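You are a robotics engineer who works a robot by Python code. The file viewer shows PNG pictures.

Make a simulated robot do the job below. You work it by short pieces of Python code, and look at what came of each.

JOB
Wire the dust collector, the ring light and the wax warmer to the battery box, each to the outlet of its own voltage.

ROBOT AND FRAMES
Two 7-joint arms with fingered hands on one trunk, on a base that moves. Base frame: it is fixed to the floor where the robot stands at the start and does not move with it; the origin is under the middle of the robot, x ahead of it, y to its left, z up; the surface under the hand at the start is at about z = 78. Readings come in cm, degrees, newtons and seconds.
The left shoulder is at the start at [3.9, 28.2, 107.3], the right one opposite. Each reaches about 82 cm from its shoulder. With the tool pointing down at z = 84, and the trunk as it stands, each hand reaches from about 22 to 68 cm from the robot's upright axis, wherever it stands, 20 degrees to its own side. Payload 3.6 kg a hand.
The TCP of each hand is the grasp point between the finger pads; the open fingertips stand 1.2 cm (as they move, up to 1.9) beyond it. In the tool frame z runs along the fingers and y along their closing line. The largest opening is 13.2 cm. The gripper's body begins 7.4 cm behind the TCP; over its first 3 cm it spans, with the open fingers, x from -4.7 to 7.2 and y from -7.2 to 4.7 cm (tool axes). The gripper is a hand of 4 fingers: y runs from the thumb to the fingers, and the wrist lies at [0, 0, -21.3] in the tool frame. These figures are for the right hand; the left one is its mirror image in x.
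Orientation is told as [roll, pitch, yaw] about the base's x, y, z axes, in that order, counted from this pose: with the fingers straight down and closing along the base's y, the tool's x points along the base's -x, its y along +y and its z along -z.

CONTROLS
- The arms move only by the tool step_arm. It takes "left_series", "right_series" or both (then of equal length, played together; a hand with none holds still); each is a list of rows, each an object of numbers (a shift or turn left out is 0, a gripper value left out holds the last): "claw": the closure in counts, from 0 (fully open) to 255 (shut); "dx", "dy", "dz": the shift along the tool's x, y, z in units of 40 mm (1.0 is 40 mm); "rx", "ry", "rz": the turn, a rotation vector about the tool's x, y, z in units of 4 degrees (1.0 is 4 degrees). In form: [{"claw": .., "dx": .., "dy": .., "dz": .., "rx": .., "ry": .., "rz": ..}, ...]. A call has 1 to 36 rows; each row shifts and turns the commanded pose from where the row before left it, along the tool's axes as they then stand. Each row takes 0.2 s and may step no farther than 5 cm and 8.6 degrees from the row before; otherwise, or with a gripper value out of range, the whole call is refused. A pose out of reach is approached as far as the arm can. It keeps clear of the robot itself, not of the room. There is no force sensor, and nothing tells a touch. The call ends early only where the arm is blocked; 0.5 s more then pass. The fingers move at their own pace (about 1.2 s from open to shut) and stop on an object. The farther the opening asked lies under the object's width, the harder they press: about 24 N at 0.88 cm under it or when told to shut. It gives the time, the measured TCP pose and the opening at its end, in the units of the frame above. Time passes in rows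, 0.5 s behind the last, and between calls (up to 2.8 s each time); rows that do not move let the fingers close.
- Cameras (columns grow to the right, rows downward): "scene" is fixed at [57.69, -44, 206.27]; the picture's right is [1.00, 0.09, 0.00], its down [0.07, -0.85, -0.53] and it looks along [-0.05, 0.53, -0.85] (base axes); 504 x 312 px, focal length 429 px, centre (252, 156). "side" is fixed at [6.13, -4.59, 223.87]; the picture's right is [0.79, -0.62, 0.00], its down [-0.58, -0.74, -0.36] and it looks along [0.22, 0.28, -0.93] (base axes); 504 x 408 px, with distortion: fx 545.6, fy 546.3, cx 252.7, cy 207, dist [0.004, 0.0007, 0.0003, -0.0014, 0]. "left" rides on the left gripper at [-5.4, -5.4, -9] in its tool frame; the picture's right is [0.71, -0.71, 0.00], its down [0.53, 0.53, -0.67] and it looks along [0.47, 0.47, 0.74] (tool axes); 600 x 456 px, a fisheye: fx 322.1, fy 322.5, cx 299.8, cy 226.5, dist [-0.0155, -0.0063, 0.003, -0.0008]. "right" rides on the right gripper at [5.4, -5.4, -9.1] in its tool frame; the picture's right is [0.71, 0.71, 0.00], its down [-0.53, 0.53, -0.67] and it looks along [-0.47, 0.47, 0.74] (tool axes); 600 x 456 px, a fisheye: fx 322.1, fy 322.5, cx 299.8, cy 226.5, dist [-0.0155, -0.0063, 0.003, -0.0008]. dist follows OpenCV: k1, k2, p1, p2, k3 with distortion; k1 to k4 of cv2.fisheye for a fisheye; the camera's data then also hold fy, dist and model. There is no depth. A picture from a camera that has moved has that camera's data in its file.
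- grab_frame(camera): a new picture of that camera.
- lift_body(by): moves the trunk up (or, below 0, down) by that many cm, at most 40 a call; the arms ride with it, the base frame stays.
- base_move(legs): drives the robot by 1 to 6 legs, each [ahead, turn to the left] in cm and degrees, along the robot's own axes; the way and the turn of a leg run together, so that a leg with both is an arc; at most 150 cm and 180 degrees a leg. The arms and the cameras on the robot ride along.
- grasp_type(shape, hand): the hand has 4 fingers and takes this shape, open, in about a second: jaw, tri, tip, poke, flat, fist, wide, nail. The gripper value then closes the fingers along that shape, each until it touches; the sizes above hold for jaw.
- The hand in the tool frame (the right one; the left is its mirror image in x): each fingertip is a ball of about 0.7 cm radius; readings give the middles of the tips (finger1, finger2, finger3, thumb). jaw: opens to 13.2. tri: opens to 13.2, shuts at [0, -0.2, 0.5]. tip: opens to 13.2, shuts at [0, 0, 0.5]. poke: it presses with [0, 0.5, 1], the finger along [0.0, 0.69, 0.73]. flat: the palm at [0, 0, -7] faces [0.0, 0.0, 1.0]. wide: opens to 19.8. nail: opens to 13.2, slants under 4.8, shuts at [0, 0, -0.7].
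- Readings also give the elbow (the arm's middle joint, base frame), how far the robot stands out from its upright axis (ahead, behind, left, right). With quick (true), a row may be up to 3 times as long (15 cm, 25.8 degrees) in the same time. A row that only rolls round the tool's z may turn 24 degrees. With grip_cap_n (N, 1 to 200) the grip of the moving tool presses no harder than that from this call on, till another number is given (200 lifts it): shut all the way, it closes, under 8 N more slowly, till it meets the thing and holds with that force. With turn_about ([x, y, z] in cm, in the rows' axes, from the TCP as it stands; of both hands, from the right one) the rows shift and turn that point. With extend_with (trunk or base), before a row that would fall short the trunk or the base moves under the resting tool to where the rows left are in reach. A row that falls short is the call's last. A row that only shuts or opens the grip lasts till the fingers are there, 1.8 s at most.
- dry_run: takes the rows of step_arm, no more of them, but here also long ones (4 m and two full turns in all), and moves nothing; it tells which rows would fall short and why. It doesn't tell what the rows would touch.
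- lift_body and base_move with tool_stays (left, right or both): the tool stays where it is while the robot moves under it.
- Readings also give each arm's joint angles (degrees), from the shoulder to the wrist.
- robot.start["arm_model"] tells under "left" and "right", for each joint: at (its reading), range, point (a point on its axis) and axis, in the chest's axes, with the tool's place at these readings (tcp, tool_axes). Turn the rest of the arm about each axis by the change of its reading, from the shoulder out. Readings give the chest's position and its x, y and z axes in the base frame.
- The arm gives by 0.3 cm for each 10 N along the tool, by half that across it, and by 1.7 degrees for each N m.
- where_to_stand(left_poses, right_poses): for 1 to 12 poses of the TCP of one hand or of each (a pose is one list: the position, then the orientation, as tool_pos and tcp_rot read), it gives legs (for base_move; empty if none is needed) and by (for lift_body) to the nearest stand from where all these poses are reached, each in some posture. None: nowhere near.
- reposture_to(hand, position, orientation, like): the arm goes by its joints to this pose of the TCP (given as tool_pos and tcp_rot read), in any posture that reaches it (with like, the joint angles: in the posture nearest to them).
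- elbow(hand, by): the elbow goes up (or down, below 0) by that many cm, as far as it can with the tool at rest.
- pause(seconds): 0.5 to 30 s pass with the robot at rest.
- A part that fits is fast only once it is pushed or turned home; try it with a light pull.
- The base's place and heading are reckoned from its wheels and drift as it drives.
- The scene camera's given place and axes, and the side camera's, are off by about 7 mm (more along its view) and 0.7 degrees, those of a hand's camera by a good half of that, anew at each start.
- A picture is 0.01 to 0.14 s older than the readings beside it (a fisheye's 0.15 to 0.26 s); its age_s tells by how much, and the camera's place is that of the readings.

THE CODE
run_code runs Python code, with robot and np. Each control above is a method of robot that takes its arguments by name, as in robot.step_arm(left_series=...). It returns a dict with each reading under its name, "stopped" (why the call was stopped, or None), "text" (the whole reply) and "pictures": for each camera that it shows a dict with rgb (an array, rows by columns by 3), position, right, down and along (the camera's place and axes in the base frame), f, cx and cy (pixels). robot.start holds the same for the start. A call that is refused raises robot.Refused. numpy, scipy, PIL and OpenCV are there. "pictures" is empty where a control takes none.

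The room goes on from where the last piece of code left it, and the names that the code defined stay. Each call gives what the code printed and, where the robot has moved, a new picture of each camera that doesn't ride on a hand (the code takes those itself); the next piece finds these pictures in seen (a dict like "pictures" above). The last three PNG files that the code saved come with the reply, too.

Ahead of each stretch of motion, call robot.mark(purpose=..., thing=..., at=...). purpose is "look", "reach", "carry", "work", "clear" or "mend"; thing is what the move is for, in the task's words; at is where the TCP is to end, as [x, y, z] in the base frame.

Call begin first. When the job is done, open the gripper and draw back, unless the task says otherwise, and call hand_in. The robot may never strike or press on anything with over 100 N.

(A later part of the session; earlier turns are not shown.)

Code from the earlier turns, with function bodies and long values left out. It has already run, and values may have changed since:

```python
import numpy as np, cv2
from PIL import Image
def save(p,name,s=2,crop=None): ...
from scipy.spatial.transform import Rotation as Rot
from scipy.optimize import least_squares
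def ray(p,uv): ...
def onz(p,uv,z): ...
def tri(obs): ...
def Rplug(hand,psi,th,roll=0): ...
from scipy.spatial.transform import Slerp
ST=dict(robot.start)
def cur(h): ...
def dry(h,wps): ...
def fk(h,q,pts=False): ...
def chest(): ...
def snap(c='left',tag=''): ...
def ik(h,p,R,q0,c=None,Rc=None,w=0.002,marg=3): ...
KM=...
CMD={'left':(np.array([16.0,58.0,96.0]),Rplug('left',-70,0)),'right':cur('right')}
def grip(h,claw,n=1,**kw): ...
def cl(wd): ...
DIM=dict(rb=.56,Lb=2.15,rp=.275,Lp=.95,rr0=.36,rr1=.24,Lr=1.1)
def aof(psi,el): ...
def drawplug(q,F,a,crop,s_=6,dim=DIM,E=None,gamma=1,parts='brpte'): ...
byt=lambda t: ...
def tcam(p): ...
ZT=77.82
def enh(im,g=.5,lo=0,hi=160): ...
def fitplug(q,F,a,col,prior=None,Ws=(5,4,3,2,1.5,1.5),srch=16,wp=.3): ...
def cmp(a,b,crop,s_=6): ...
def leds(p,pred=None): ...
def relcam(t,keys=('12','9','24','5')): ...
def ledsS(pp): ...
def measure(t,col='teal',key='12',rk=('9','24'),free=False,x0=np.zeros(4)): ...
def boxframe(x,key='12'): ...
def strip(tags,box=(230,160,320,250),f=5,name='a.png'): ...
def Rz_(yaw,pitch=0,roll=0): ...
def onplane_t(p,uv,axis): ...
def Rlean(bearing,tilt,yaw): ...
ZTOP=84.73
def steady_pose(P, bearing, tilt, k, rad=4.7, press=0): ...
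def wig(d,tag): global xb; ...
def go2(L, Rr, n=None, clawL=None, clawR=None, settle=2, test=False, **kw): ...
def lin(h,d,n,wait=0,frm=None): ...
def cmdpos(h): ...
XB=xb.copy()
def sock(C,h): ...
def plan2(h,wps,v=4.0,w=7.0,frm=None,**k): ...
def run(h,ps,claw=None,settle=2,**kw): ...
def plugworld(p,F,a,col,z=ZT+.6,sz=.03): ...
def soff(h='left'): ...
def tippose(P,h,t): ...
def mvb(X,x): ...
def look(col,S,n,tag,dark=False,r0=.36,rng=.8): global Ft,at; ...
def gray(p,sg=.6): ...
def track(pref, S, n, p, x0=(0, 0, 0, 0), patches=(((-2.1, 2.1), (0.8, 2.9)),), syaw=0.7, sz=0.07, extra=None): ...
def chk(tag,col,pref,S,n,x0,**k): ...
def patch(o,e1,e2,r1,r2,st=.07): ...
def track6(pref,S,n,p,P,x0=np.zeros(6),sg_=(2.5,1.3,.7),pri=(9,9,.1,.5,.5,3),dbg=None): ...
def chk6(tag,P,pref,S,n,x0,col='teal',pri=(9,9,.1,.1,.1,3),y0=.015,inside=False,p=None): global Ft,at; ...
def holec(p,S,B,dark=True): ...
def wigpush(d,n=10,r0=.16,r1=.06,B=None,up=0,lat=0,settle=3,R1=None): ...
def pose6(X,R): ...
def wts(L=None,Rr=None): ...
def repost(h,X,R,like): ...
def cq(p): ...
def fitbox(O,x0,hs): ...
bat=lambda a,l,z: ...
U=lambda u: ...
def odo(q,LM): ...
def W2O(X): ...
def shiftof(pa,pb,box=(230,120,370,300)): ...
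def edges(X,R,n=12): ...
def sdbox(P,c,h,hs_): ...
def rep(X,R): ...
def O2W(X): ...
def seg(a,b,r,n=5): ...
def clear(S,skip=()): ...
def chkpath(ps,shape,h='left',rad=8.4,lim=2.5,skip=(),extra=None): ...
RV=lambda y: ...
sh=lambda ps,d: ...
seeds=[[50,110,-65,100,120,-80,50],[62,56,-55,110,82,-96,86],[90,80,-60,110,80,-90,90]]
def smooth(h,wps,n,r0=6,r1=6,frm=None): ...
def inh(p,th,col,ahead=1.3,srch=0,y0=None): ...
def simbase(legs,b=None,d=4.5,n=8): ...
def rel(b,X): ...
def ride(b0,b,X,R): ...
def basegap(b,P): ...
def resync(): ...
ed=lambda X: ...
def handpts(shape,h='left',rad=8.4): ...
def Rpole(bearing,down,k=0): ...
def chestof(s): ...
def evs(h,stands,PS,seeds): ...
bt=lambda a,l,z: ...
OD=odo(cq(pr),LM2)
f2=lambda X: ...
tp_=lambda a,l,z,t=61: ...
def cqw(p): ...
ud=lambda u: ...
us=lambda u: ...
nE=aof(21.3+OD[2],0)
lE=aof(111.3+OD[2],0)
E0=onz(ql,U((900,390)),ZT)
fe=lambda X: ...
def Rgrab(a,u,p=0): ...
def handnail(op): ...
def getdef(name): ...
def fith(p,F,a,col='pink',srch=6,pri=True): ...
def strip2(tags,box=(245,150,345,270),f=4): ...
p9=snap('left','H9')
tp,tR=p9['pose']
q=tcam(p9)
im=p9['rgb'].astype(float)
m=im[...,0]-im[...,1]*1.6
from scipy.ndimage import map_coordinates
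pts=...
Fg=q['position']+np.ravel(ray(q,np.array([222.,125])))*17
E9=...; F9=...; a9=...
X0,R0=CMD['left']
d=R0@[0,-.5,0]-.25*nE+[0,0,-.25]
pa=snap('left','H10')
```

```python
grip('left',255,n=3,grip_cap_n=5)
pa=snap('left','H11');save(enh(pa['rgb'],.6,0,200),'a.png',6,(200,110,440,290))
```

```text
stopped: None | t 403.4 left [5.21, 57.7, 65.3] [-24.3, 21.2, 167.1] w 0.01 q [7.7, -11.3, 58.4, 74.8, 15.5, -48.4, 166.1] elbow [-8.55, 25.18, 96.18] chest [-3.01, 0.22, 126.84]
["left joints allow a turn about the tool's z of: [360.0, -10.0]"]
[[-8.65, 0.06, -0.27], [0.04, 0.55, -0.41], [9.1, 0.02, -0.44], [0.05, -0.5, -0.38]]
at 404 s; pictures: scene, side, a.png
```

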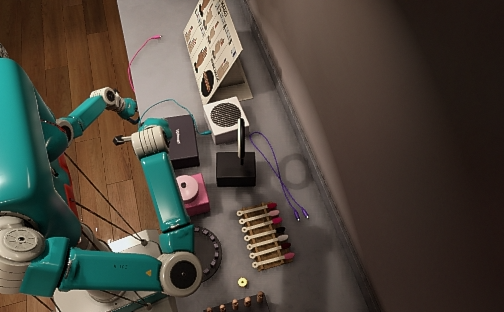

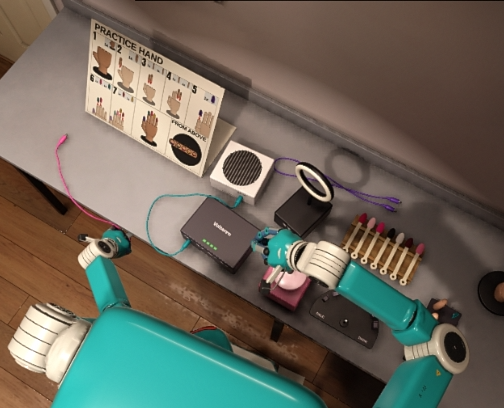

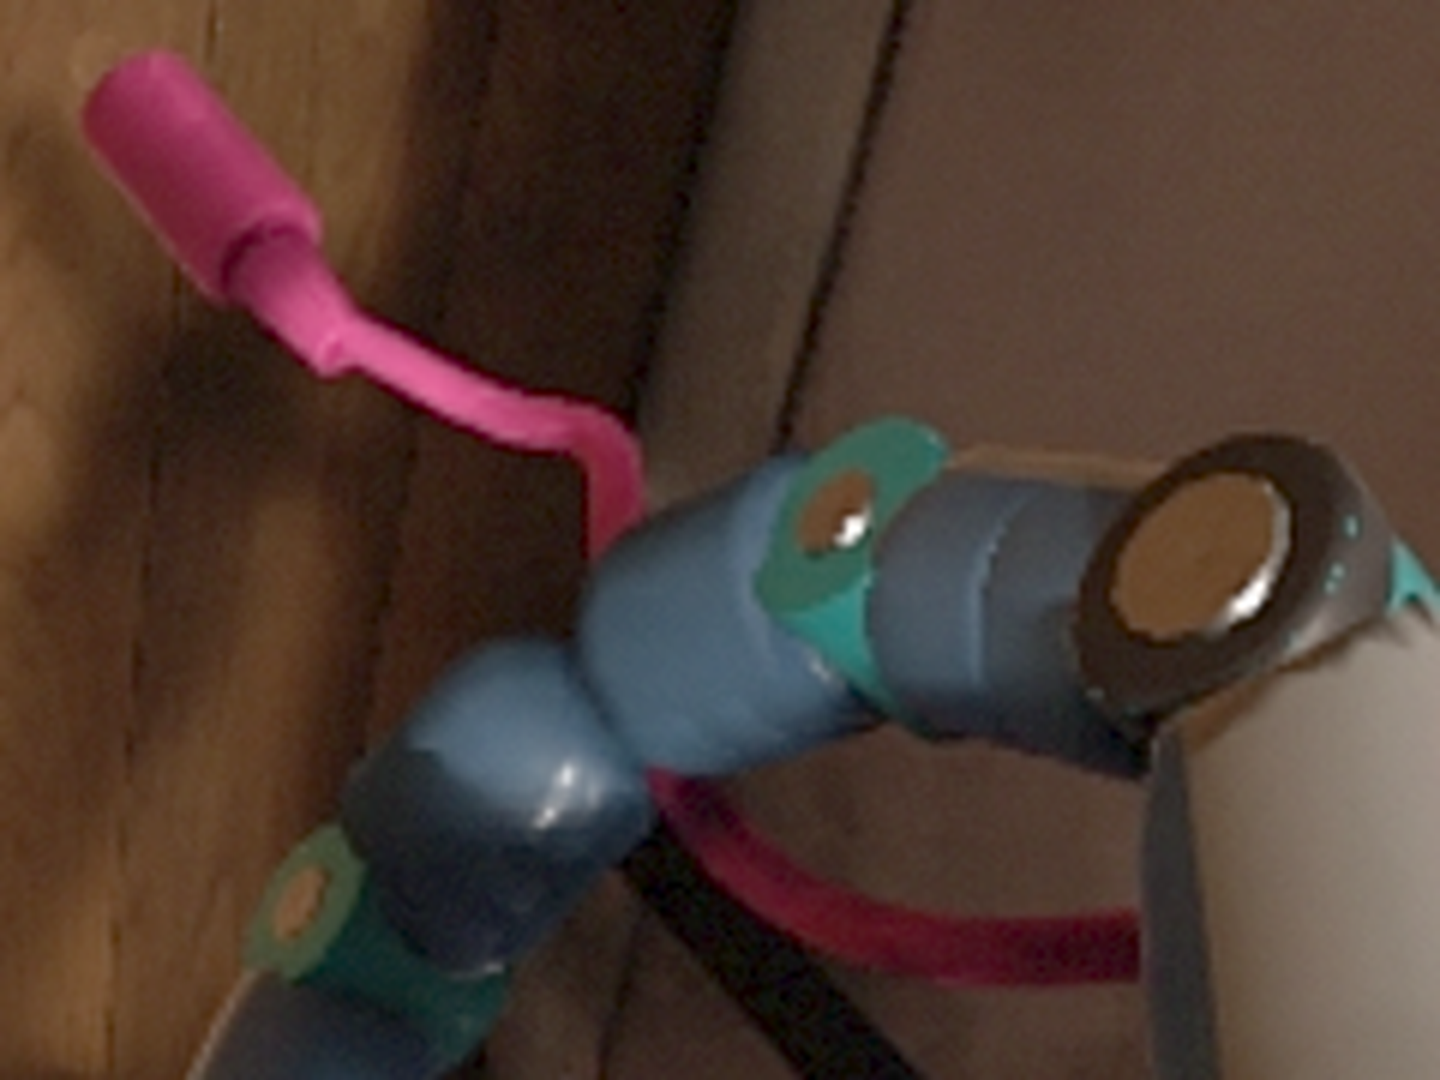

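```python
qd=cqw(byt('d9'));An=onz(qd,np.array([300,555])/7+[30,120]-.43,ZT+.2);print('anchor',An,fe(An))
X0,R0=CMD['left'];v=An-X0;l0,h0=v@lE,v[2];r_=np.hypot(l0,h0);a0=np.arctan2(l0,h0);print(l0,h0,r_,np.degrees(a0),v@nE)
N=16;ps=[]
for i in range(1,N+1):
    f=i/N;f=f*f*(3-2*f);a=a0+(np.radians(34)-a0)*f;r=r_-.6*f
    ps.append((X0+lE*(l0-r*np.sin(a))+[0,0,h0-r*np.cos(a)]+nE*1.0*f,R0))
H=handnail(1);print([round(clear(np.c_[X+H[:,:3]@R.T,H[:,3]])['table'],1) for X,R in ps])
t=dry('left',ps);print(ps[-1][0],t[:100])
```

```text
anchor [-0.38 71.54 78.02] [-0.5 17.3  0.2]
15.069853687079213 12.5640354757072 19.620282301353466 50.181363279731464 -0.064223918762913
[0.3, 0.3, 0.2, 0.2, 0.1, 0.0, -0.1, 0.1, 0.4, 0.7, 0.9, 1.2, 1.3, 1.5, 1.4, 1.4]
[ 4.59 62.08 62.25] every row is in reach
left fingertips at the last pose, as now bent (base frame): [[-3.0, 63.8, 59.4
at 404 s; pictures: scene, side
```

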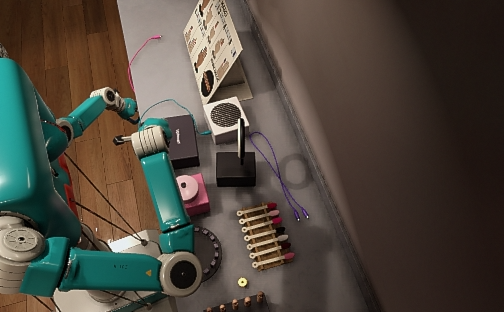

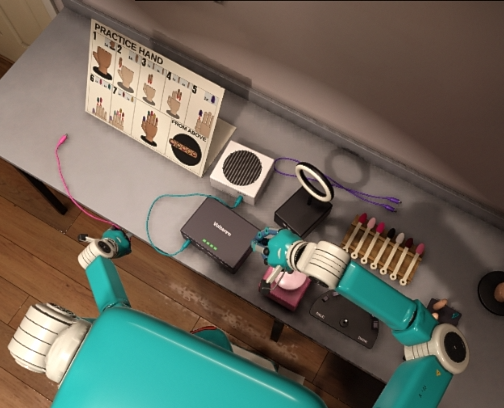

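```python
N=16;ps=[]
for i in range(1,N+1):
    f=i/N;f=f*f*(3-2*f);a=a0+(np.radians(25)-a0)*f;r=r_-.5*f
    ps.append((X0+lE*(l0-r*np.sin(a))+[0,0,h0-r*np.cos(a)]+nE*(.8*max(0,f-.4)/.6-.15*np.sin(np.pi*min(1,f/.5))),R0))
print([round(clear(np.c_[X+H[:,:3]@R.T,H[:,3]])['table'],1) for X,R in ps]);t=dry('left',ps);assert 'every' in t
robot.mark(purpose='mend',thing='pink lead cord',at=[float(v) for v in ps[-1][0]])
run('left',ps,settle=5)
pa=snap('left','H12');ps_=snap('scene','s12');pd=snap('side','d12');save(pa,'c.png',2);save(ps_,'a.png',8,(80,20,200,150));save(pd,'b.png',7,(30,120,180,270))
```

```text
[0.3, 0.4, 0.4, 0.5, 0.5, 0.5, 0.7, 1.1, 1.6, 2.0, 1.9, 1.8, 1.7, 1.7, 1.6, 1.6]
stopped: None | t 407.9 left [3.47, 64.39, 60.68] [-24.3, 21.1, 167.1] w 0.01 q [16.8, 6.2, 68.9, 41.5, 22.9, -37.4, 150.8] elbow [-8.77, 35.85, 97.96] chest [-3.0, 0.23, 126.87]
["left joints allow a turn about the tool's z of: [360.0, -60.0]"]
  lag [ 0.02  0.02 -0.01] [0.15 0.16 0.25] tips [[-8.46, -0.01, 0.03], [0.04, 0.55, -0.41], [7.97, -0.02, 0.28], [0.05, -0.5, -0.38]]
at 409 s; pictures: scene, side, c.png, a.png, b.png
```

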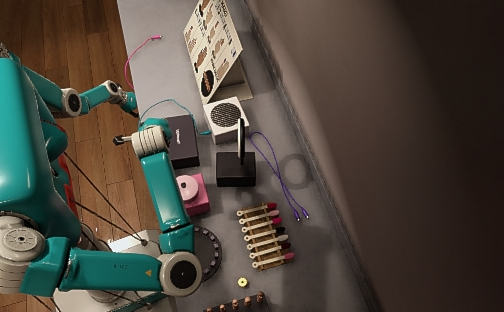

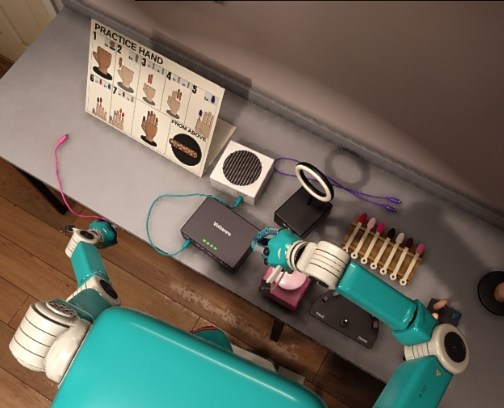

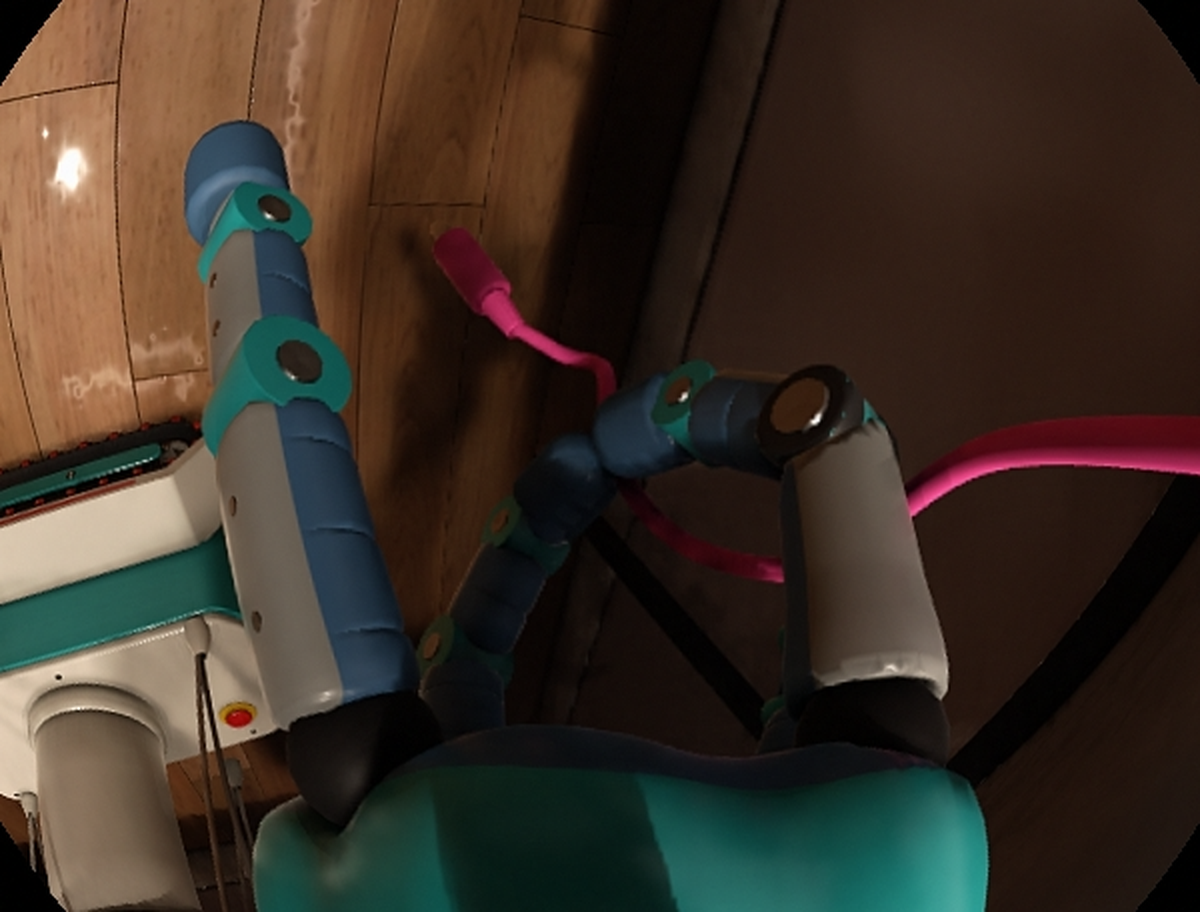

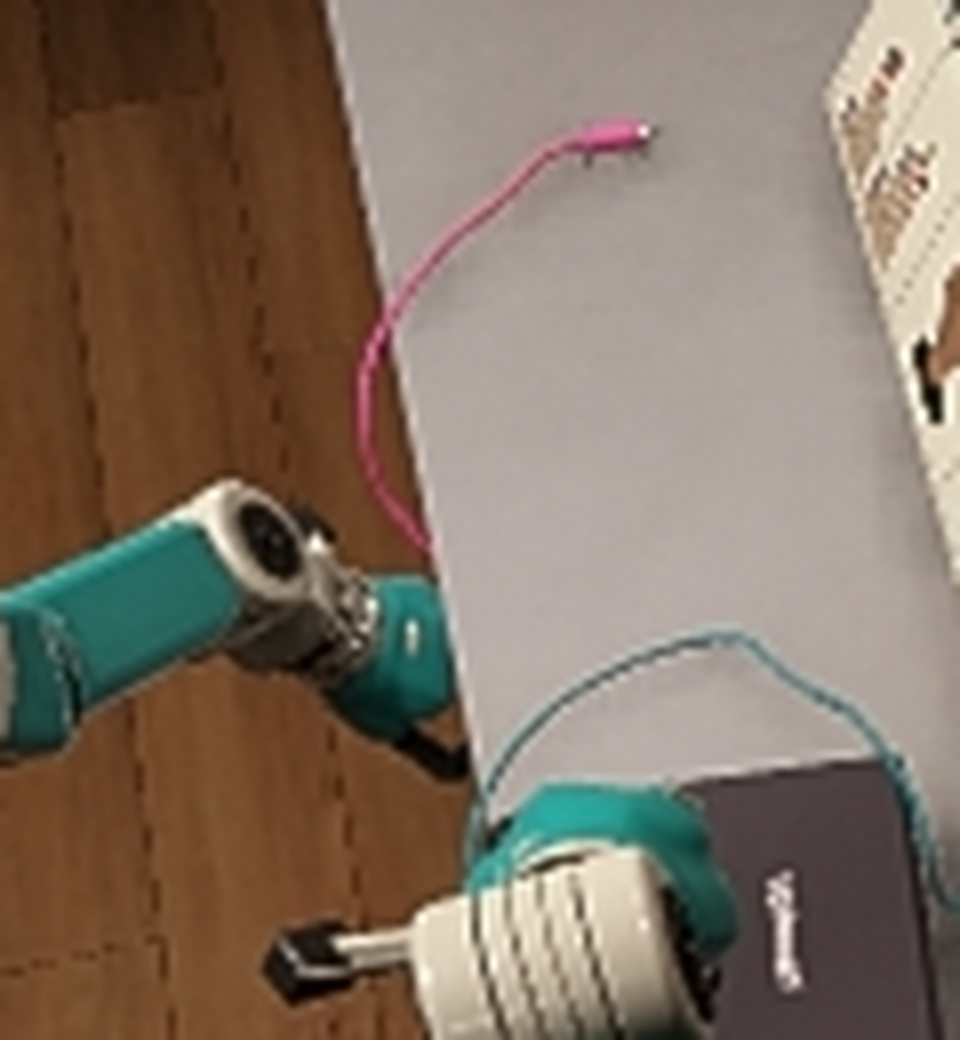

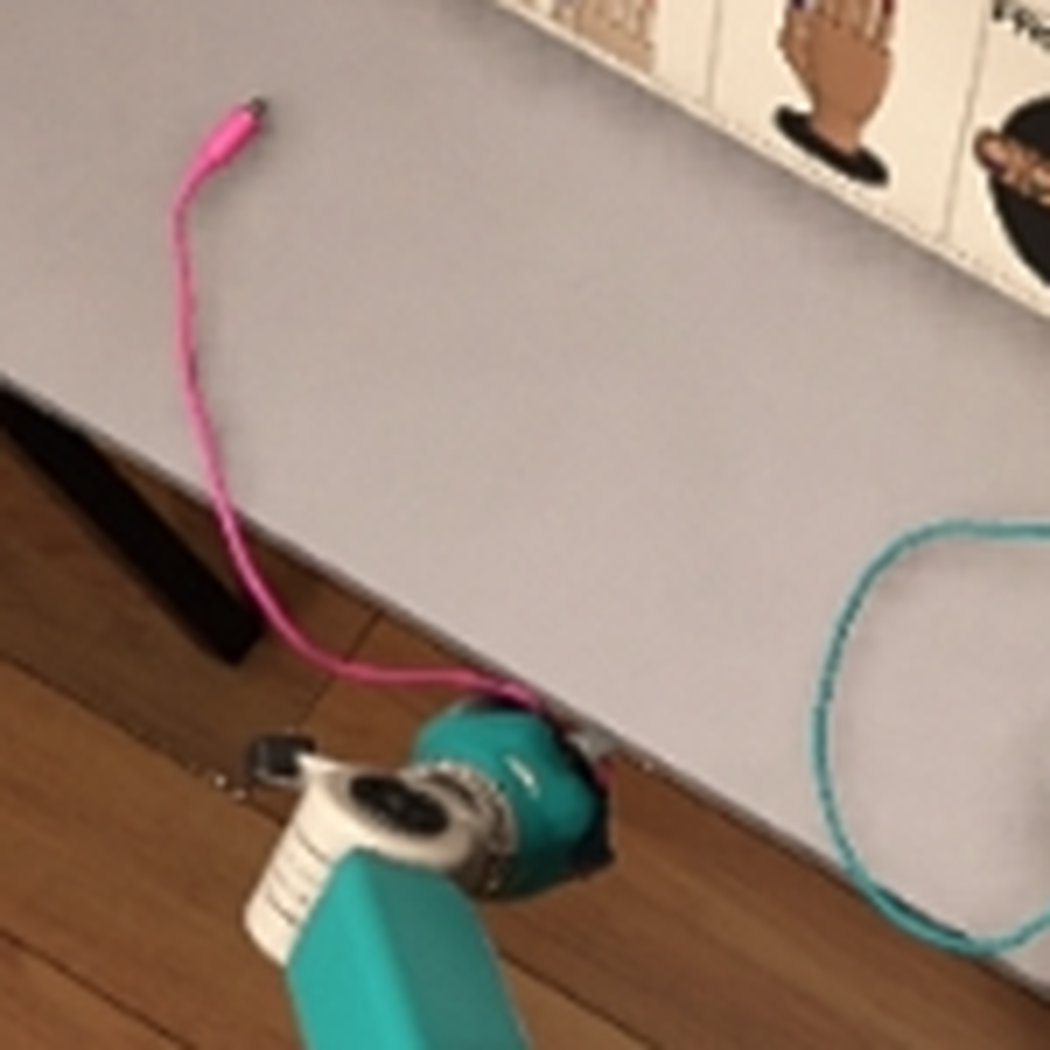

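```python
qd=cqw(pd);qs=cqw(ps_);ql=cqw(pa)
sd_=np.array([(262,108),(205,162),(178,210),(183,330),(200,430),(230,520),(255,595),(300,650),(350,673),(420,677),(480,682),(535,700)])/7+[30,120]-.43
sc_=np.array([(650,131),(575,143),(540,162),(470,228),(420,275),(390,320),(370,365),(362,420),(372,480),(400,520),(428,550)])/8+[80,20]-.44
dens=lambda P,n=12:np.vstack([np.linspace(P[i],P[i+1],n) for i in range(len(P)-1)])
for u in sd_[:6]: print('table',fe(onz(qd,u,ZT+.3)))
print([fe(onz(qs,u,ZT+.3)).round(1).tolist() for u in sc_[:6]])
for u in sd_[5:]:
    b=min(((np.abs(e).max(),X) for w in dens(sc_[4:]) for X,e in [tri([(qd,u),(qs,w)])]),key=lambda b:b[0]);print('span',fe(b[1]),round(b[0],2))
hl=np.array([(1195,445),(1100,440),(1000,448),(950,470),(912,500),(782,572),(720,560),(670,535),(632,495)])
for u in hl:
    b=min(((np.abs(e).max(),X) for w in dens(sd_[5:]) for X,e in [tri([(ql,U(u)),(qd,w)])]),key=lambda b:b[0]);print('hand',u,fe(b[1]),round(b[0],2))
print('tcp',fe(cur('left')[0]))
Image.fromarray(np.hstack([cv2.resize(enh(byt(t)['rgb'][160:300,240:400],.6,0,200),None,fx=5,fy=5,interpolation=cv2.INTER_CUBIC) for t in('H11','H12')])).save('a.png')
```

```text
table [15.2 30.9  0.3]
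table [11.9 31.5  0.3]
table [ 9.5 31.1  0.3]
table [ 5.1 27.5  0.3]
table [ 1.9 24.1  0.3]
table [-0.7 20.6  0.3]
[[15.0, 31.2, 0.3], [11.0, 31.4, 0.3], [9.0, 30.5, 0.3], [4.8, 26.7, 0.3], [1.8, 24.1, 0.3], [-0.1, 21.3, 0.3]]
span [-0.7 20.9 -0.3] 0.0
span [-2.4 19.3 -2.8] 0.1
span [-3.1 17.6 -5.5] 0.1
span [-2.4 16.6 -8.6] 0.0
span [-1.9 11.4 -3. ] 0.0
span [-1.5  7.4  1. ] 0.0
span [-0.9  4.7  2.1] 0.9
hand [1195  445] [-1.5 15.  -8.9] 0.3
hand [1100  440] [-0.9 14.4 -9.7] 1.8
hand [1000  448] [ -0.1  13.6 -10.7] 1.2
hand [950 470] [  0.3  12.9 -11.2] 0.6
hand [912 500] [  0.6  12.1 -11.5] 0.8
hand [782 572] [  0.7  10.2 -12.4] 16.5
hand [720 560] [  0.5  10.2 -13. ] 28.9
hand [670 535] [  0.3  10.4 -13.7] 37.7
hand [632 495] [  0.2  10.6 -14.5] 42.3
tcp [  0.4   9.2 -17.1]
at 409 s; pictures: a.png
```

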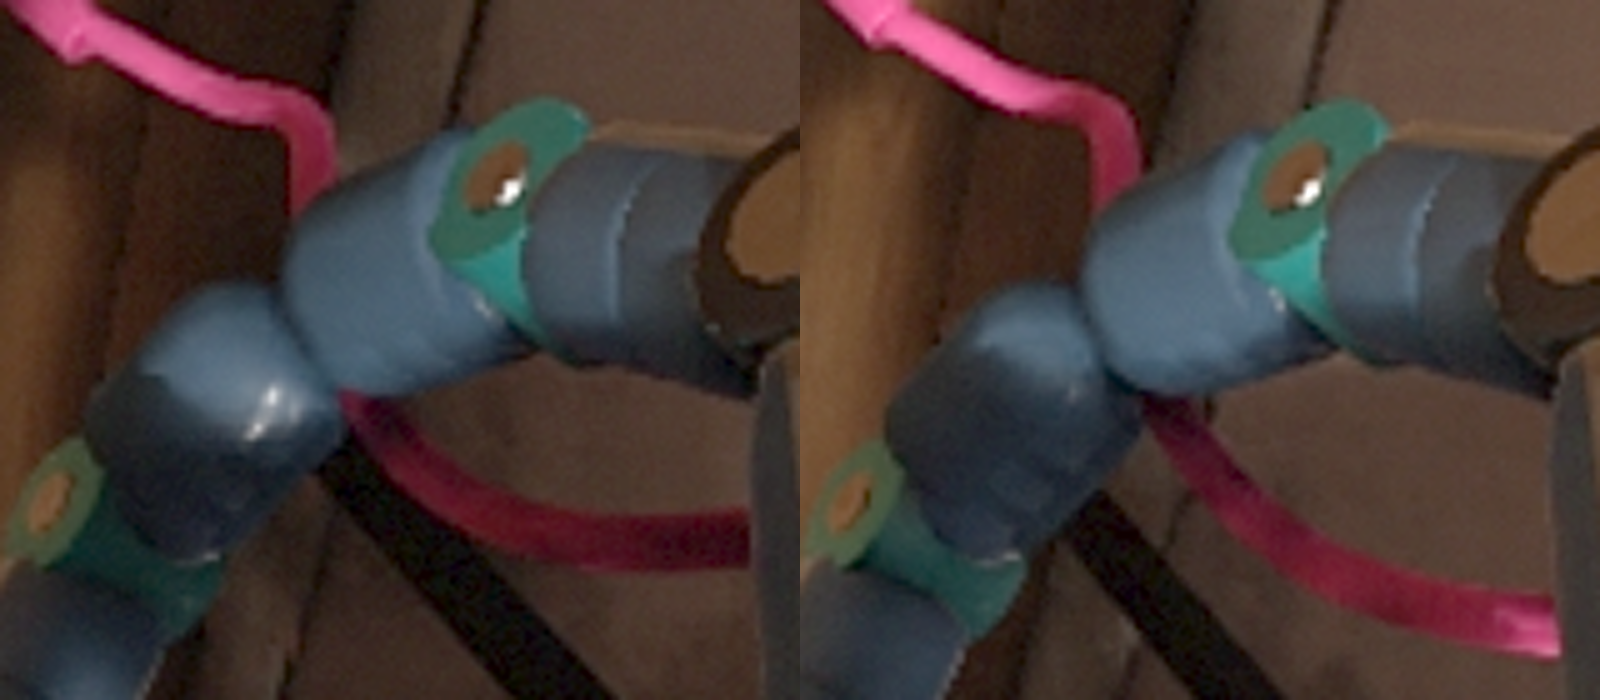

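```python
X0,R0=CMD['left'];d=-2.2*nE+[0,0,3.2]+.5*lE
ps=[(X0+d*f*f*(3-2*f),R0) for f in np.linspace(0,1,9)[1:]]
print([round(clear(np.c_[X+H[:,:3]@R.T,H[:,3]])['table'],1) for X,R in ps]);t=dry('left',ps);assert 'every' in t
run('left',ps,settle=4)
pa=snap('left','H13');ps_=snap('scene','s13');pd=snap('side','d13');save(pa,'c.png',2);save(ps_,'a.png',8,(80,20,200,150));save(pd,'b.png',7,(30,120,180,270))
```

```text
[1.7, 2.0, 2.1, 1.5, 1.0, 1.4, 1.6, 1.7]
stopped: None | t 411.3 left [1.46, 63.88, 63.82] [-24.3, 21.1, 167.1] w 0.01 q [13.3, 0.4, 68.9, 59.1, 20.2, -48.0, 154.9] elbow [-9.12, 32.24, 96.74] chest [-3.01, 0.23, 126.87]
["left joints allow a turn about the tool's z of: [360.0, -60.0]"]
  lag [ 0.24 -0.13 -0.07] [0.15 0.16 0.25] tips [[-8.46, -0.01, 0.03], [0.04, 0.55, -0.41], [7.97, -0.02, 0.28], [0.05, -0.5, -0.38]]
at 411 s; pictures: scene, side, c.png, a.png, b.png
```

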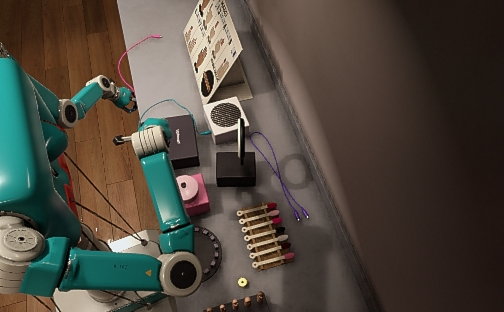

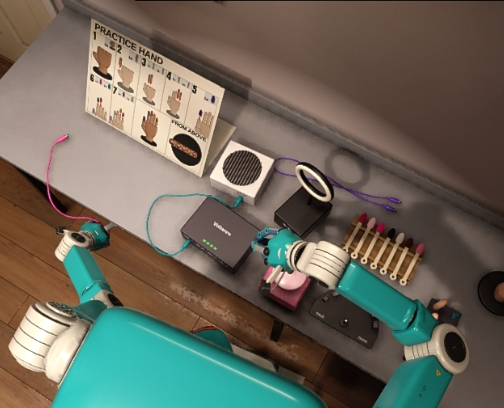

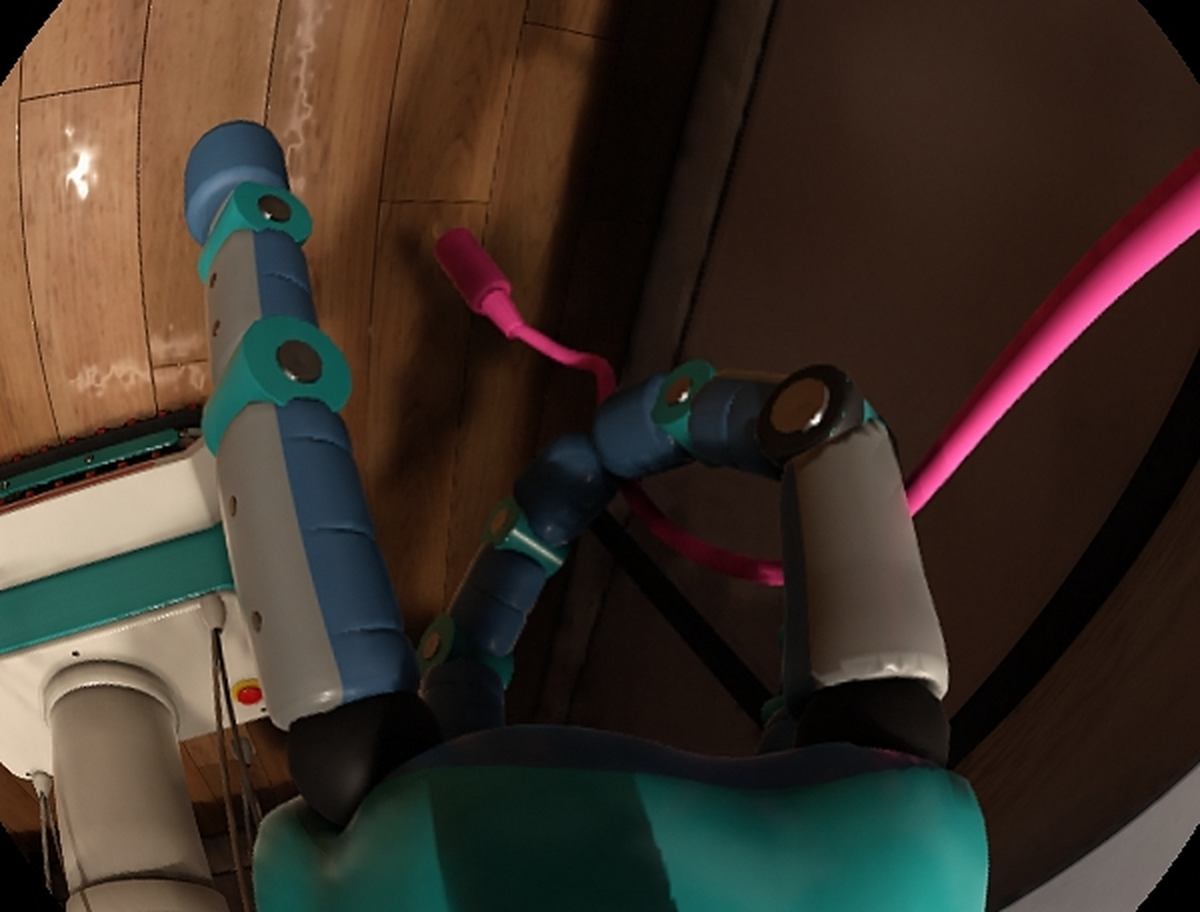

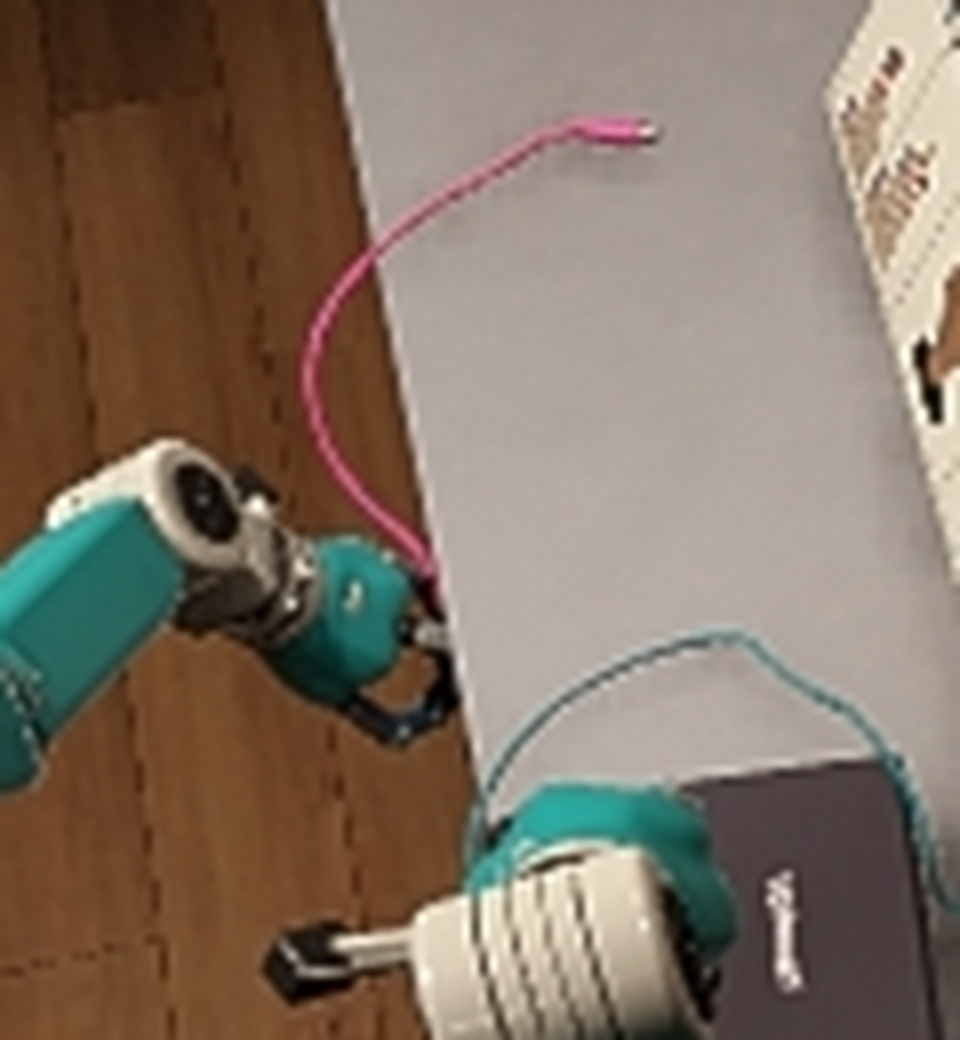

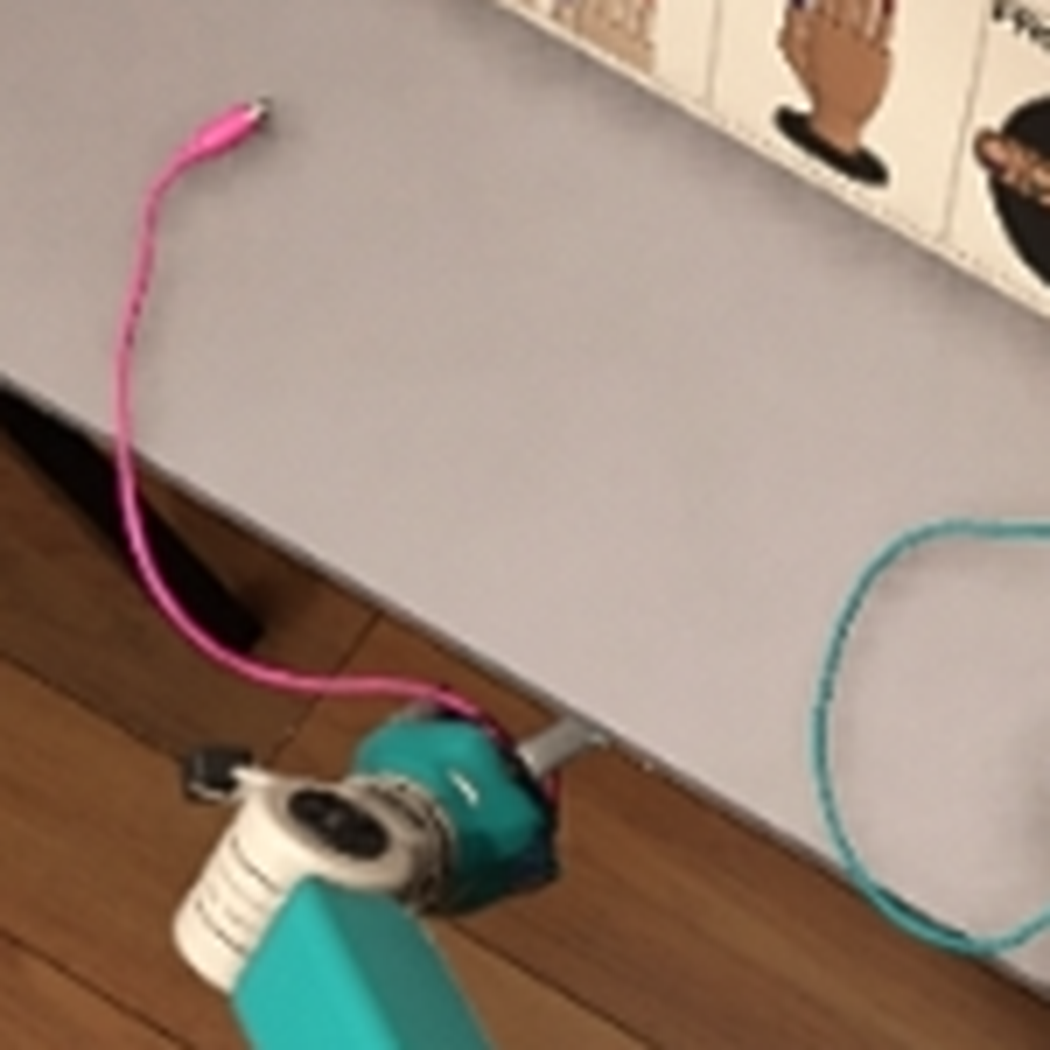

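```python
print(KM['left']['rg'].tolist());X0,R0=CMD['left'];q0=np.array(ST['left_joint angles'])
B_=boxframe(XB,'5');print(B_)
hb=15.4+OD[2];nb=aof(hb,0);lb=aof(hb+90,0);Cb=W2O([27.1,36.3,ZTOP]);print('battery centre',Cb,fe(Cb))
st=[(-2.96,-.29,29,126.9)]
for hd in (-75,-60,-45):
  for tl in (0,30,47):
    X=Cb+lb*5.5+[0,0,.6];mg,Q,P=evs('left',st,[(X,Rplug('left',hd,tl))],seeds+[[-20,40,-10,80,100,20,160],[-20,40,-10,80,-60,20,-20],[-20,40,-10,80,0,20,-80]])
    print(hd,tl,mg.round(0),Q[0,0].round(0),P[0,0,3].round(0))
def follow(h,ps,q):
    out=[]
    for X,R in ps:
        q,e,P=ik(h,X,R,q);out.append((q.round(0).astype(int).tolist(),round(float(e),2),P[3].round(0).tolist()))
    return out
Xo=X0-7*nE+[0,0,8];Xu=Xo+[0,0,22]+nE*6-lE*4;Xl=Cb+lb*10+[0,0,3]
for Rl in (Rplug('left',-70,30),Rot.from_rotvec(nE*np.radians(-50)).as_matrix()@R0,Rot.from_rotvec(nE*np.radians(50)).as_matrix()@R0):
    print('turn',Rot.from_matrix(Rl@R0.T).as_rotvec(degrees=True).round(0),'z',fe(E0+Rl[:,2]).round(2))
    ps=smooth('left',[(Xo,R0),(Xu,R0),(Xl+[0,0,10],Slerp([0,1],Rot.from_matrix([R0,Rl]))(.7).as_matrix()),(Xl,Rl)],30,1,1)
    for o in follow('left',ps,q0)[2::4]: print('  ',o)
```

```text
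[[-66.0, 170.0], [-23.0, 147.0], [-147.0, 147.0], [2.0, 144.0], [-164.0, 164.0], [-115.0, 115.0], [-172.0, 172.0]]
(array([22.7 , 28.58, 81.3 ]), array([[ 0.96,  0.27,  0.  ],
       [-0.27,  0.96,  0.  ],
       [ 0.  ,  0.  ,  1.  ]]))
battery centre [26.04 36.26 84.73] [ 10.7 -25.3   6.9]
-75 0 [[50.]] [ 63.  48. -87.  92.  74. -65.  47.] [29. 44. -7.]
-75 30 [[57.]] [ 49.  52. -70.  80. 104. -58.  10.] [ 25.  48. -11.]
-75 47 [[46.]] [ 40.  46. -55.  66. 115. -69.  -9.] [ 23.  47. -15.]
-60 0 [[50.]] [ 63.  48. -87.  92.  74. -65.  62.] [29. 44. -7.]
-60 30 [[57.]] [ 40.  53. -59.  87.  92. -56.  29.] [ 22.  49. -13.]
-60 47 [[56.]] [ 30.  48. -46.  78. 107. -59.   7.] [ 19.  49. -17.]
-45 0 [[50.]] [ 63.  48. -87.  92.  74. -65.  77.] [29. 44. -7.]
-45 30 [[50.]] [ 36.  55. -58.  94.  81. -49.  50.] [ 20.  51. -14.]
-45 47 [[56.]] [ 25.  52. -45.  88. 100. -45.  24.] [ 16.  51. -17.]
turn [-66.  18. 113.] z [-0.  -0.5 -0.9]
   ([8, -5, 69, 78, 21, -60, 156], 0.0, [-10.0, 28.0, 96.0])
   ([4, -9, 69, 100, 22, -78, 161], 0.0, [-11.0, 26.0, 96.0])
   ([9, -8, 68, 117, 16, -94, 169], 0.0, [-9.0, 27.0, 96.0])
   ([29, -14, 71, 129, -6, -108, 169], 0.0, [1.0, 28.0, 100.0])
   ([114, -9, 143, 124, -68, -58, 169], 0.0, [18.0, 27.0, 135.0])
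   ([112, -8, 144, 129, -59, -77, 169], 12.88, [18.0, 28.0, 134.0])
   ([99, -2, 144, 129, -58, -94, 169], 23.8, [18.0, 33.0, 129.0])
turn [-46. -19.   0.] z [ 0.5 -0.6 -0.7]
   ([8, -5, 69, 78, 21, -60, 156], 0.0, [-10.0, 28.0, 96.0])
   ([4, -9, 69, 100, 22, -78, 161], 0.0, [-11.0, 26.0, 96.0])
   ([9, -8, 68, 117, 16, -94, 169], 0.0, [-9.0, 27.0, 96.0])
   ([26, -12, 69, 128, -1, -109, 169], 0.0, [-0.0, 28.0, 99.0])
   ([80, -20, 110, 130, -39, -104, 144], 0.0, [16.0, 27.0, 118.0])
   ([102, -20, 133, 124, -47, -92, 148], 0.0, [18.0, 24.0, 127.0])
   ([95, -16, 141, 112, -42, -93, 151], 0.0, [18.0, 27.0, 125.0])
turn [46. 19.  0.] z [ 0.5  0.7 -0.4]
   ([8, -5, 69, 78, 21, -60, 156], 0.0, [-10.0, 28.0, 96.0])
   ([4, -9, 69, 100, 22, -78, 161], 0.0, [-11.0, 26.0, 96.0])
   ([9, -8, 68, 117, 16, -94, 169], 0.0, [-9.0, 27.0, 96.0])
   ([24, -14, 67, 130, -1, -106, 169], 0.0, [-1.0, 27.0, 99.0])
   ([27, -20, 46, 135, -20, -106, 169], 3.86, [3.0, 24.0, 101.0])
   ([19, -20, 20, 132, -27, -99, 169], 9.28, [-0.0, 22.0, 99.0])
   ([-4, -20, 7, 124, -18, -60, 169], 11.66, [-9.0, 17.0, 97.0])
at 411 s; pictures: none, as the robot has not moved
```

```python
c,Rc=chest()
def swivel(X,R,q,js):
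    pt=Rc.T@(X-c);Rt=Rc.T@R;out=[]
    for j3 in js:
        f=lambda q_:np.r_[fk('left',q_)[0]-pt,20*Rot.from_matrix(fk('left',q_)[1]@Rt.T).as_rotvec(),q_[2]-j3]
        s=least_squares(f,q);q=s.x;out.append((q.round(0).astype(int).tolist(),(fk('left',q,True)[2][3]@Rc.T+c).round(0).tolist(),round(s.cost,2)))
    return out
for X in (X0,Xo,X0-7*nE+[0,0,20]):
    print(fe(X))
    for o in swivel(X,R0,q0,range(69,-100,-20)): print('  ',o)
qT=np.array([49,52,-70,80,104,-58,10.])
print('target swivel')
for o in swivel(Cb+lb*5.5+[0,0,.6],Rplug('left',-75,30),qT,range(-70,100,20)): print('  ',o)
```

```text
[ -1.9   9.7 -13.9]
   ([13, 1, 69, 59, 20, -48, 154], [-9.0, 32.0, 97.0], np.float64(0.0))
   ([5, 6, 49, 58, 29, -44, 168], [-13.0, 33.0, 96.0], np.float64(0.0))
   ([-1, 14, 29, 58, 37, -38, 182], [-18.0, 34.0, 97.0], np.float64(0.0))
   ([-4, 23, 9, 58, 43, -30, 197], [-21.0, 37.0, 98.0], np.float64(0.0))
   ([-4, 34, -11, 58, 47, -22, 215], [-23.0, 41.0, 101.0], np.float64(0.0))
   ([0, 43, -31, 58, 42, -15, 239], [-23.0, 45.0, 103.0], np.float64(0.0))
   ([6, 50, -51, 58, 19, -10, 279], [-22.0, 48.0, 105.0], np.float64(0.0))
   ([14, 54, -71, 59, -21, -10, 334], [-19.0, 50.0, 107.0], np.float64(0.0))
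   ([23, 55, -91, 59, -41, -14, 370], [-17.0, 52.0, 109.0], np.float64(0.0))
[-8.9  9.7 -5.9]
   ([5, -7, 69, 89, 22, -69, 158], [-11.0, 26.0, 96.0], np.float64(0.0))
   ([-8, 0, 49, 89, 30, -62, 174], [-18.0, 26.0, 96.0], np.float64(0.0))
   ([-18, 13, 29, 88, 37, -52, 191], [-26.0, 29.0, 98.0], np.float64(0.0))
   ([-23, 30, 9, 88, 41, -40, 212], [-31.0, 34.0, 102.0], np.float64(0.0))
   ([-23, 48, -11, 88, 36, -27, 239], [-34.0, 41.0, 107.0], np.float64(0.0))
   ([-17, 61, -31, 89, 19, -20, 275], [-32.0, 47.0, 111.0], np.float64(0.0))
   ([-7, 70, -51, 89, -5, -18, 312], [-30.0, 50.0, 114.0], np.float64(0.0))
   ([6, 74, -71, 89, -23, -21, 340], [-27.0, 53.0, 116.0], np.float64(0.0))
   ([19, 75, -91, 90, -34, -25, 360], [-23.0, 55.0, 117.0], np.float64(0.0))
[-8.9  9.7  6.1]
   ([7, -8, 69, 113, 18, -91, 167], [-10.0, 26.0, 96.0], np.float64(0.0))
   ([-9, 2, 49, 113, 28, -83, 186], [-20.0, 27.0, 96.0], np.float64(0.0))
   ([-24, 20, 29, 112, 38, -68, 208], [-30.0, 31.0, 100.0], np.float64(0.0))
   ([-33, 48, 9, 111, 42, -48, 236], [-38.0, 39.0, 109.0], np.float64(0.0))
   ([-32, 73, -11, 111, 32, -31, 270], [-37.0, 47.0, 119.0], np.float64(0.0))
   ([-22, 87, -31, 112, 13, -25, 301], [-33.0, 51.0, 124.0], np.float64(0.0))
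   ([-8, 93, -51, 113, -1, -24, 322], [-30.0, 53.0, 126.0], np.float64(0.0))
   ([8, 95, -71, 113, -11, -25, 335], [-28.0, 54.0, 127.0], np.float64(0.0))
   ([25, 96, -91, 113, -19, -26, 346], [-26.0, 55.0, 128.0], np.float64(0.0))
target swivel
   ([49, 51, -70, 80, 103, -58, 11], [-5.0, 54.0, 115.0], np.float64(0.0))
   ([38, 45, -50, 80, 89, -71, 12], [-6.0, 52.0, 111.0], np.float64(0.0))
   ([29, 35, -30, 79, 74, -84, 10], [-7.0, 48.0, 106.0], np.float64(0.0))
   ([25, 22, -10, 79, 56, -99, 3], [-6.0, 42.0, 102.0], np.float64(0.0))
   ([25, 6, 10, 79, 34, -110, -9], [-2.0, 36.0, 100.0], np.float64(0.0))
   ([29, -7, 30, 79, 10, -116, -24], [2.0, 31.0, 101.0], np.float64(0.0))
   ([38, -17, 50, 80, -11, -116, -39], [6.0, 27.0, 103.0], np.float64(0.0))
   ([49, -22, 70, 80, -29, -112, -51], [10.0, 26.0, 107.0], np.float64(0.0))
   ([60, -24, 90, 80, -43, -106, -60], [13.0, 25.0, 110.0], np.float64(0.0))
at 411 s; pictures: none, as the robot has not moved
```

```python
FE=lambda n,l,z:E0+nE*n+lE*l+np.array([0,0,z])
print(fe(FE(3,4,5)))
X0,R0=CMD['left'];Rz=lambda a:Rot.from_euler('z',a,degrees=True).as_matrix()
R1=Rz(-12)@R0;R2=Rz(-25)@R0
A=smooth('left',[(FE(-6.5,9.5,-10),R0),(FE(-9.3,8.5,-2),R0),(FE(-7.5,7,8),R1),(FE(1,4.5,13.5),R2),(FE(14.5,1.5,11.5),R2)],32,6,6)
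H=handnail(1);print([round(clear(np.c_[X+H[:,:3]@R.T,H[:,3]])['table'],1) for X,R in A]);chkpath(A,'nail',lim=8)
for o in follow('left',A,q0)[3::4]: print('  ',o)
print(dry('left',A)[:200]);print(max(np.linalg.norm(A[i+1][0]-A[i][0]) for i in range(len(A)-1)))
print([fe(X).round(0).tolist() for X,_ in A][::3])
```

```text
[3. 4. 5.]
[1.9, 2.3, 2.1, 1.7, 1.1, 1.0, 0.4, 0.0, 0.6, 1.0, 2.0, 3.9, 5.9, 6.6, 7.0, 7.5, 8.3, 9.6, 8.2, 9.1, 9.7, 10.1, 10.3, 10.2, 10.0, 9.6, 9.2, 8.8, 8.4, 8.2, 8.0, 8.0]
clear {'table': (0.03, 7)}
   ([11, -2, 69, 67, 21, -53, 155], 0.0, [-10.0, 30.0, 96.0])
   ([5, -8, 69, 87, 22, -66, 158], 0.0, [-11.0, 26.0, 96.0])
   ([3, -10, 68, 105, 21, -82, 161], 0.0, [-11.0, 25.0, 96.0])
   ([5, -7, 64, 116, 22, -97, 163], 0.0, [-11.0, 27.0, 96.0])
   ([11, -2, 58, 117, 20, -107, 164], 0.0, [-9.0, 30.0, 97.0])
   ([18, -1, 51, 110, 15, -105, 167], 0.0, [-5.0, 32.0, 98.0])
   ([25, -2, 48, 99, 9, -96, 169], 0.0, [-2.0, 33.0, 99.0])
   ([27, -2, 48, 94, 7, -93, 169], 0.0, [-1.0, 34.0, 100.0])
every row is in reach
left fingertips at the last pose, as now bent (base frame): [[13.0, 67.6, 86.3], [18.7, 62.2, 89.5], [25.1, 58.1, 92.2], [19.2, 63.1, 89.9]]
1.986576327702403
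[[-2.0, 10.0, -14.0], [-4.0, 10.0, -12.0], [-7.0, 9.0, -9.0], [-9.0, 9.0, -3.0], [-9.0, 8.0, 2.0], [-8.0, 7.0, 8.0], [-4.0, 6.0, 12.0], [2.0, 4.0, 14.0], [7.0, 3.0, 14.0], [12.0, 2.0, 12.0], [14.0, 2.0, 12.0]]
at 411 s; pictures: scene, side
```

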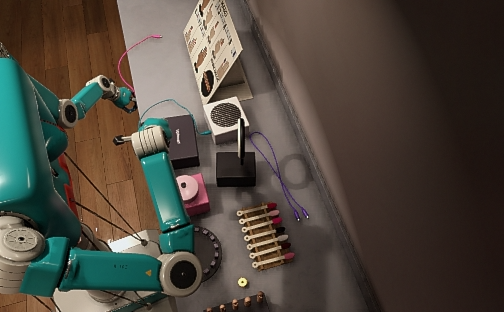

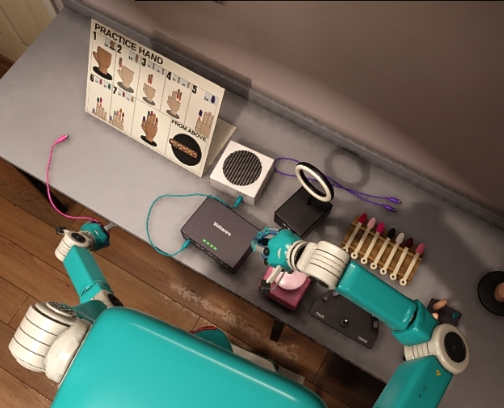

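```python
R1=Rz(-18)@R0;R2=Rz(-35)@R0
A=smooth('left',[(FE(-7.8,9.5,-11),R0),(FE(-10.2,8.5,-3),R0),(FE(-7.5,7,8),R1),(FE(1,4.5,13.5),R2),(FE(14.5,1.5,11.5),R2)],32,6,7)
cc=[round(clear(np.c_[X+H[:,:3]@R.T,H[:,3]])['table'],1) for X,R in A];print(cc);assert min(cc)>1.2
t=dry('left',A);assert 'every' in t
robot.mark(purpose='mend',thing='pink lead',at=[float(v) for v in A[-1][0]])
run('left',A,settle=4)
pa=snap('left','H14');ps_=snap('scene','s14');pd=snap('side','d14');save(pa,'c.png',2);save(ps_,'a.png',8,(90,20,220,150));save(pd,'b.png',7,(30,110,190,260))
```

```text
[1.9, 2.4, 2.4, 2.3, 2.0, 2.1, 1.7, 1.3, 1.8, 2.0, 2.2, 3.5, 5.5, 6.9, 6.9, 7.7, 8.3, 8.9, 8.1, 9.1, 9.7, 10.1, 10.3, 10.2, 9.9, 9.5, 9.1, 8.7, 8.4, 8.2, 8.0, 8.0]
stopped: None | t 418.7 left [19.63, 62.66, 89.25] [-23.9, 21.1, 132.5] w 0.01 q [27.4, 2.5, 46.8, 89.8, 12.5, -96.4, 162.7] elbow [-1.48, 35.94, 99.99] chest [-2.89, 0.22, 126.8]
["left joints allow a turn about the tool's z of: [360.0, -70.0]"]
  lag [ 0.16  0.11 -0.07] [-0.04  0.32  0.5 ] tips [[-8.46, -0.01, 0.03], [0.04, 0.55, -0.41], [7.97, -0.02, 0.28], [0.05, -0.5, -0.38]]
at 419 s; pictures: scene, side, c.png, a.png, b.png
```

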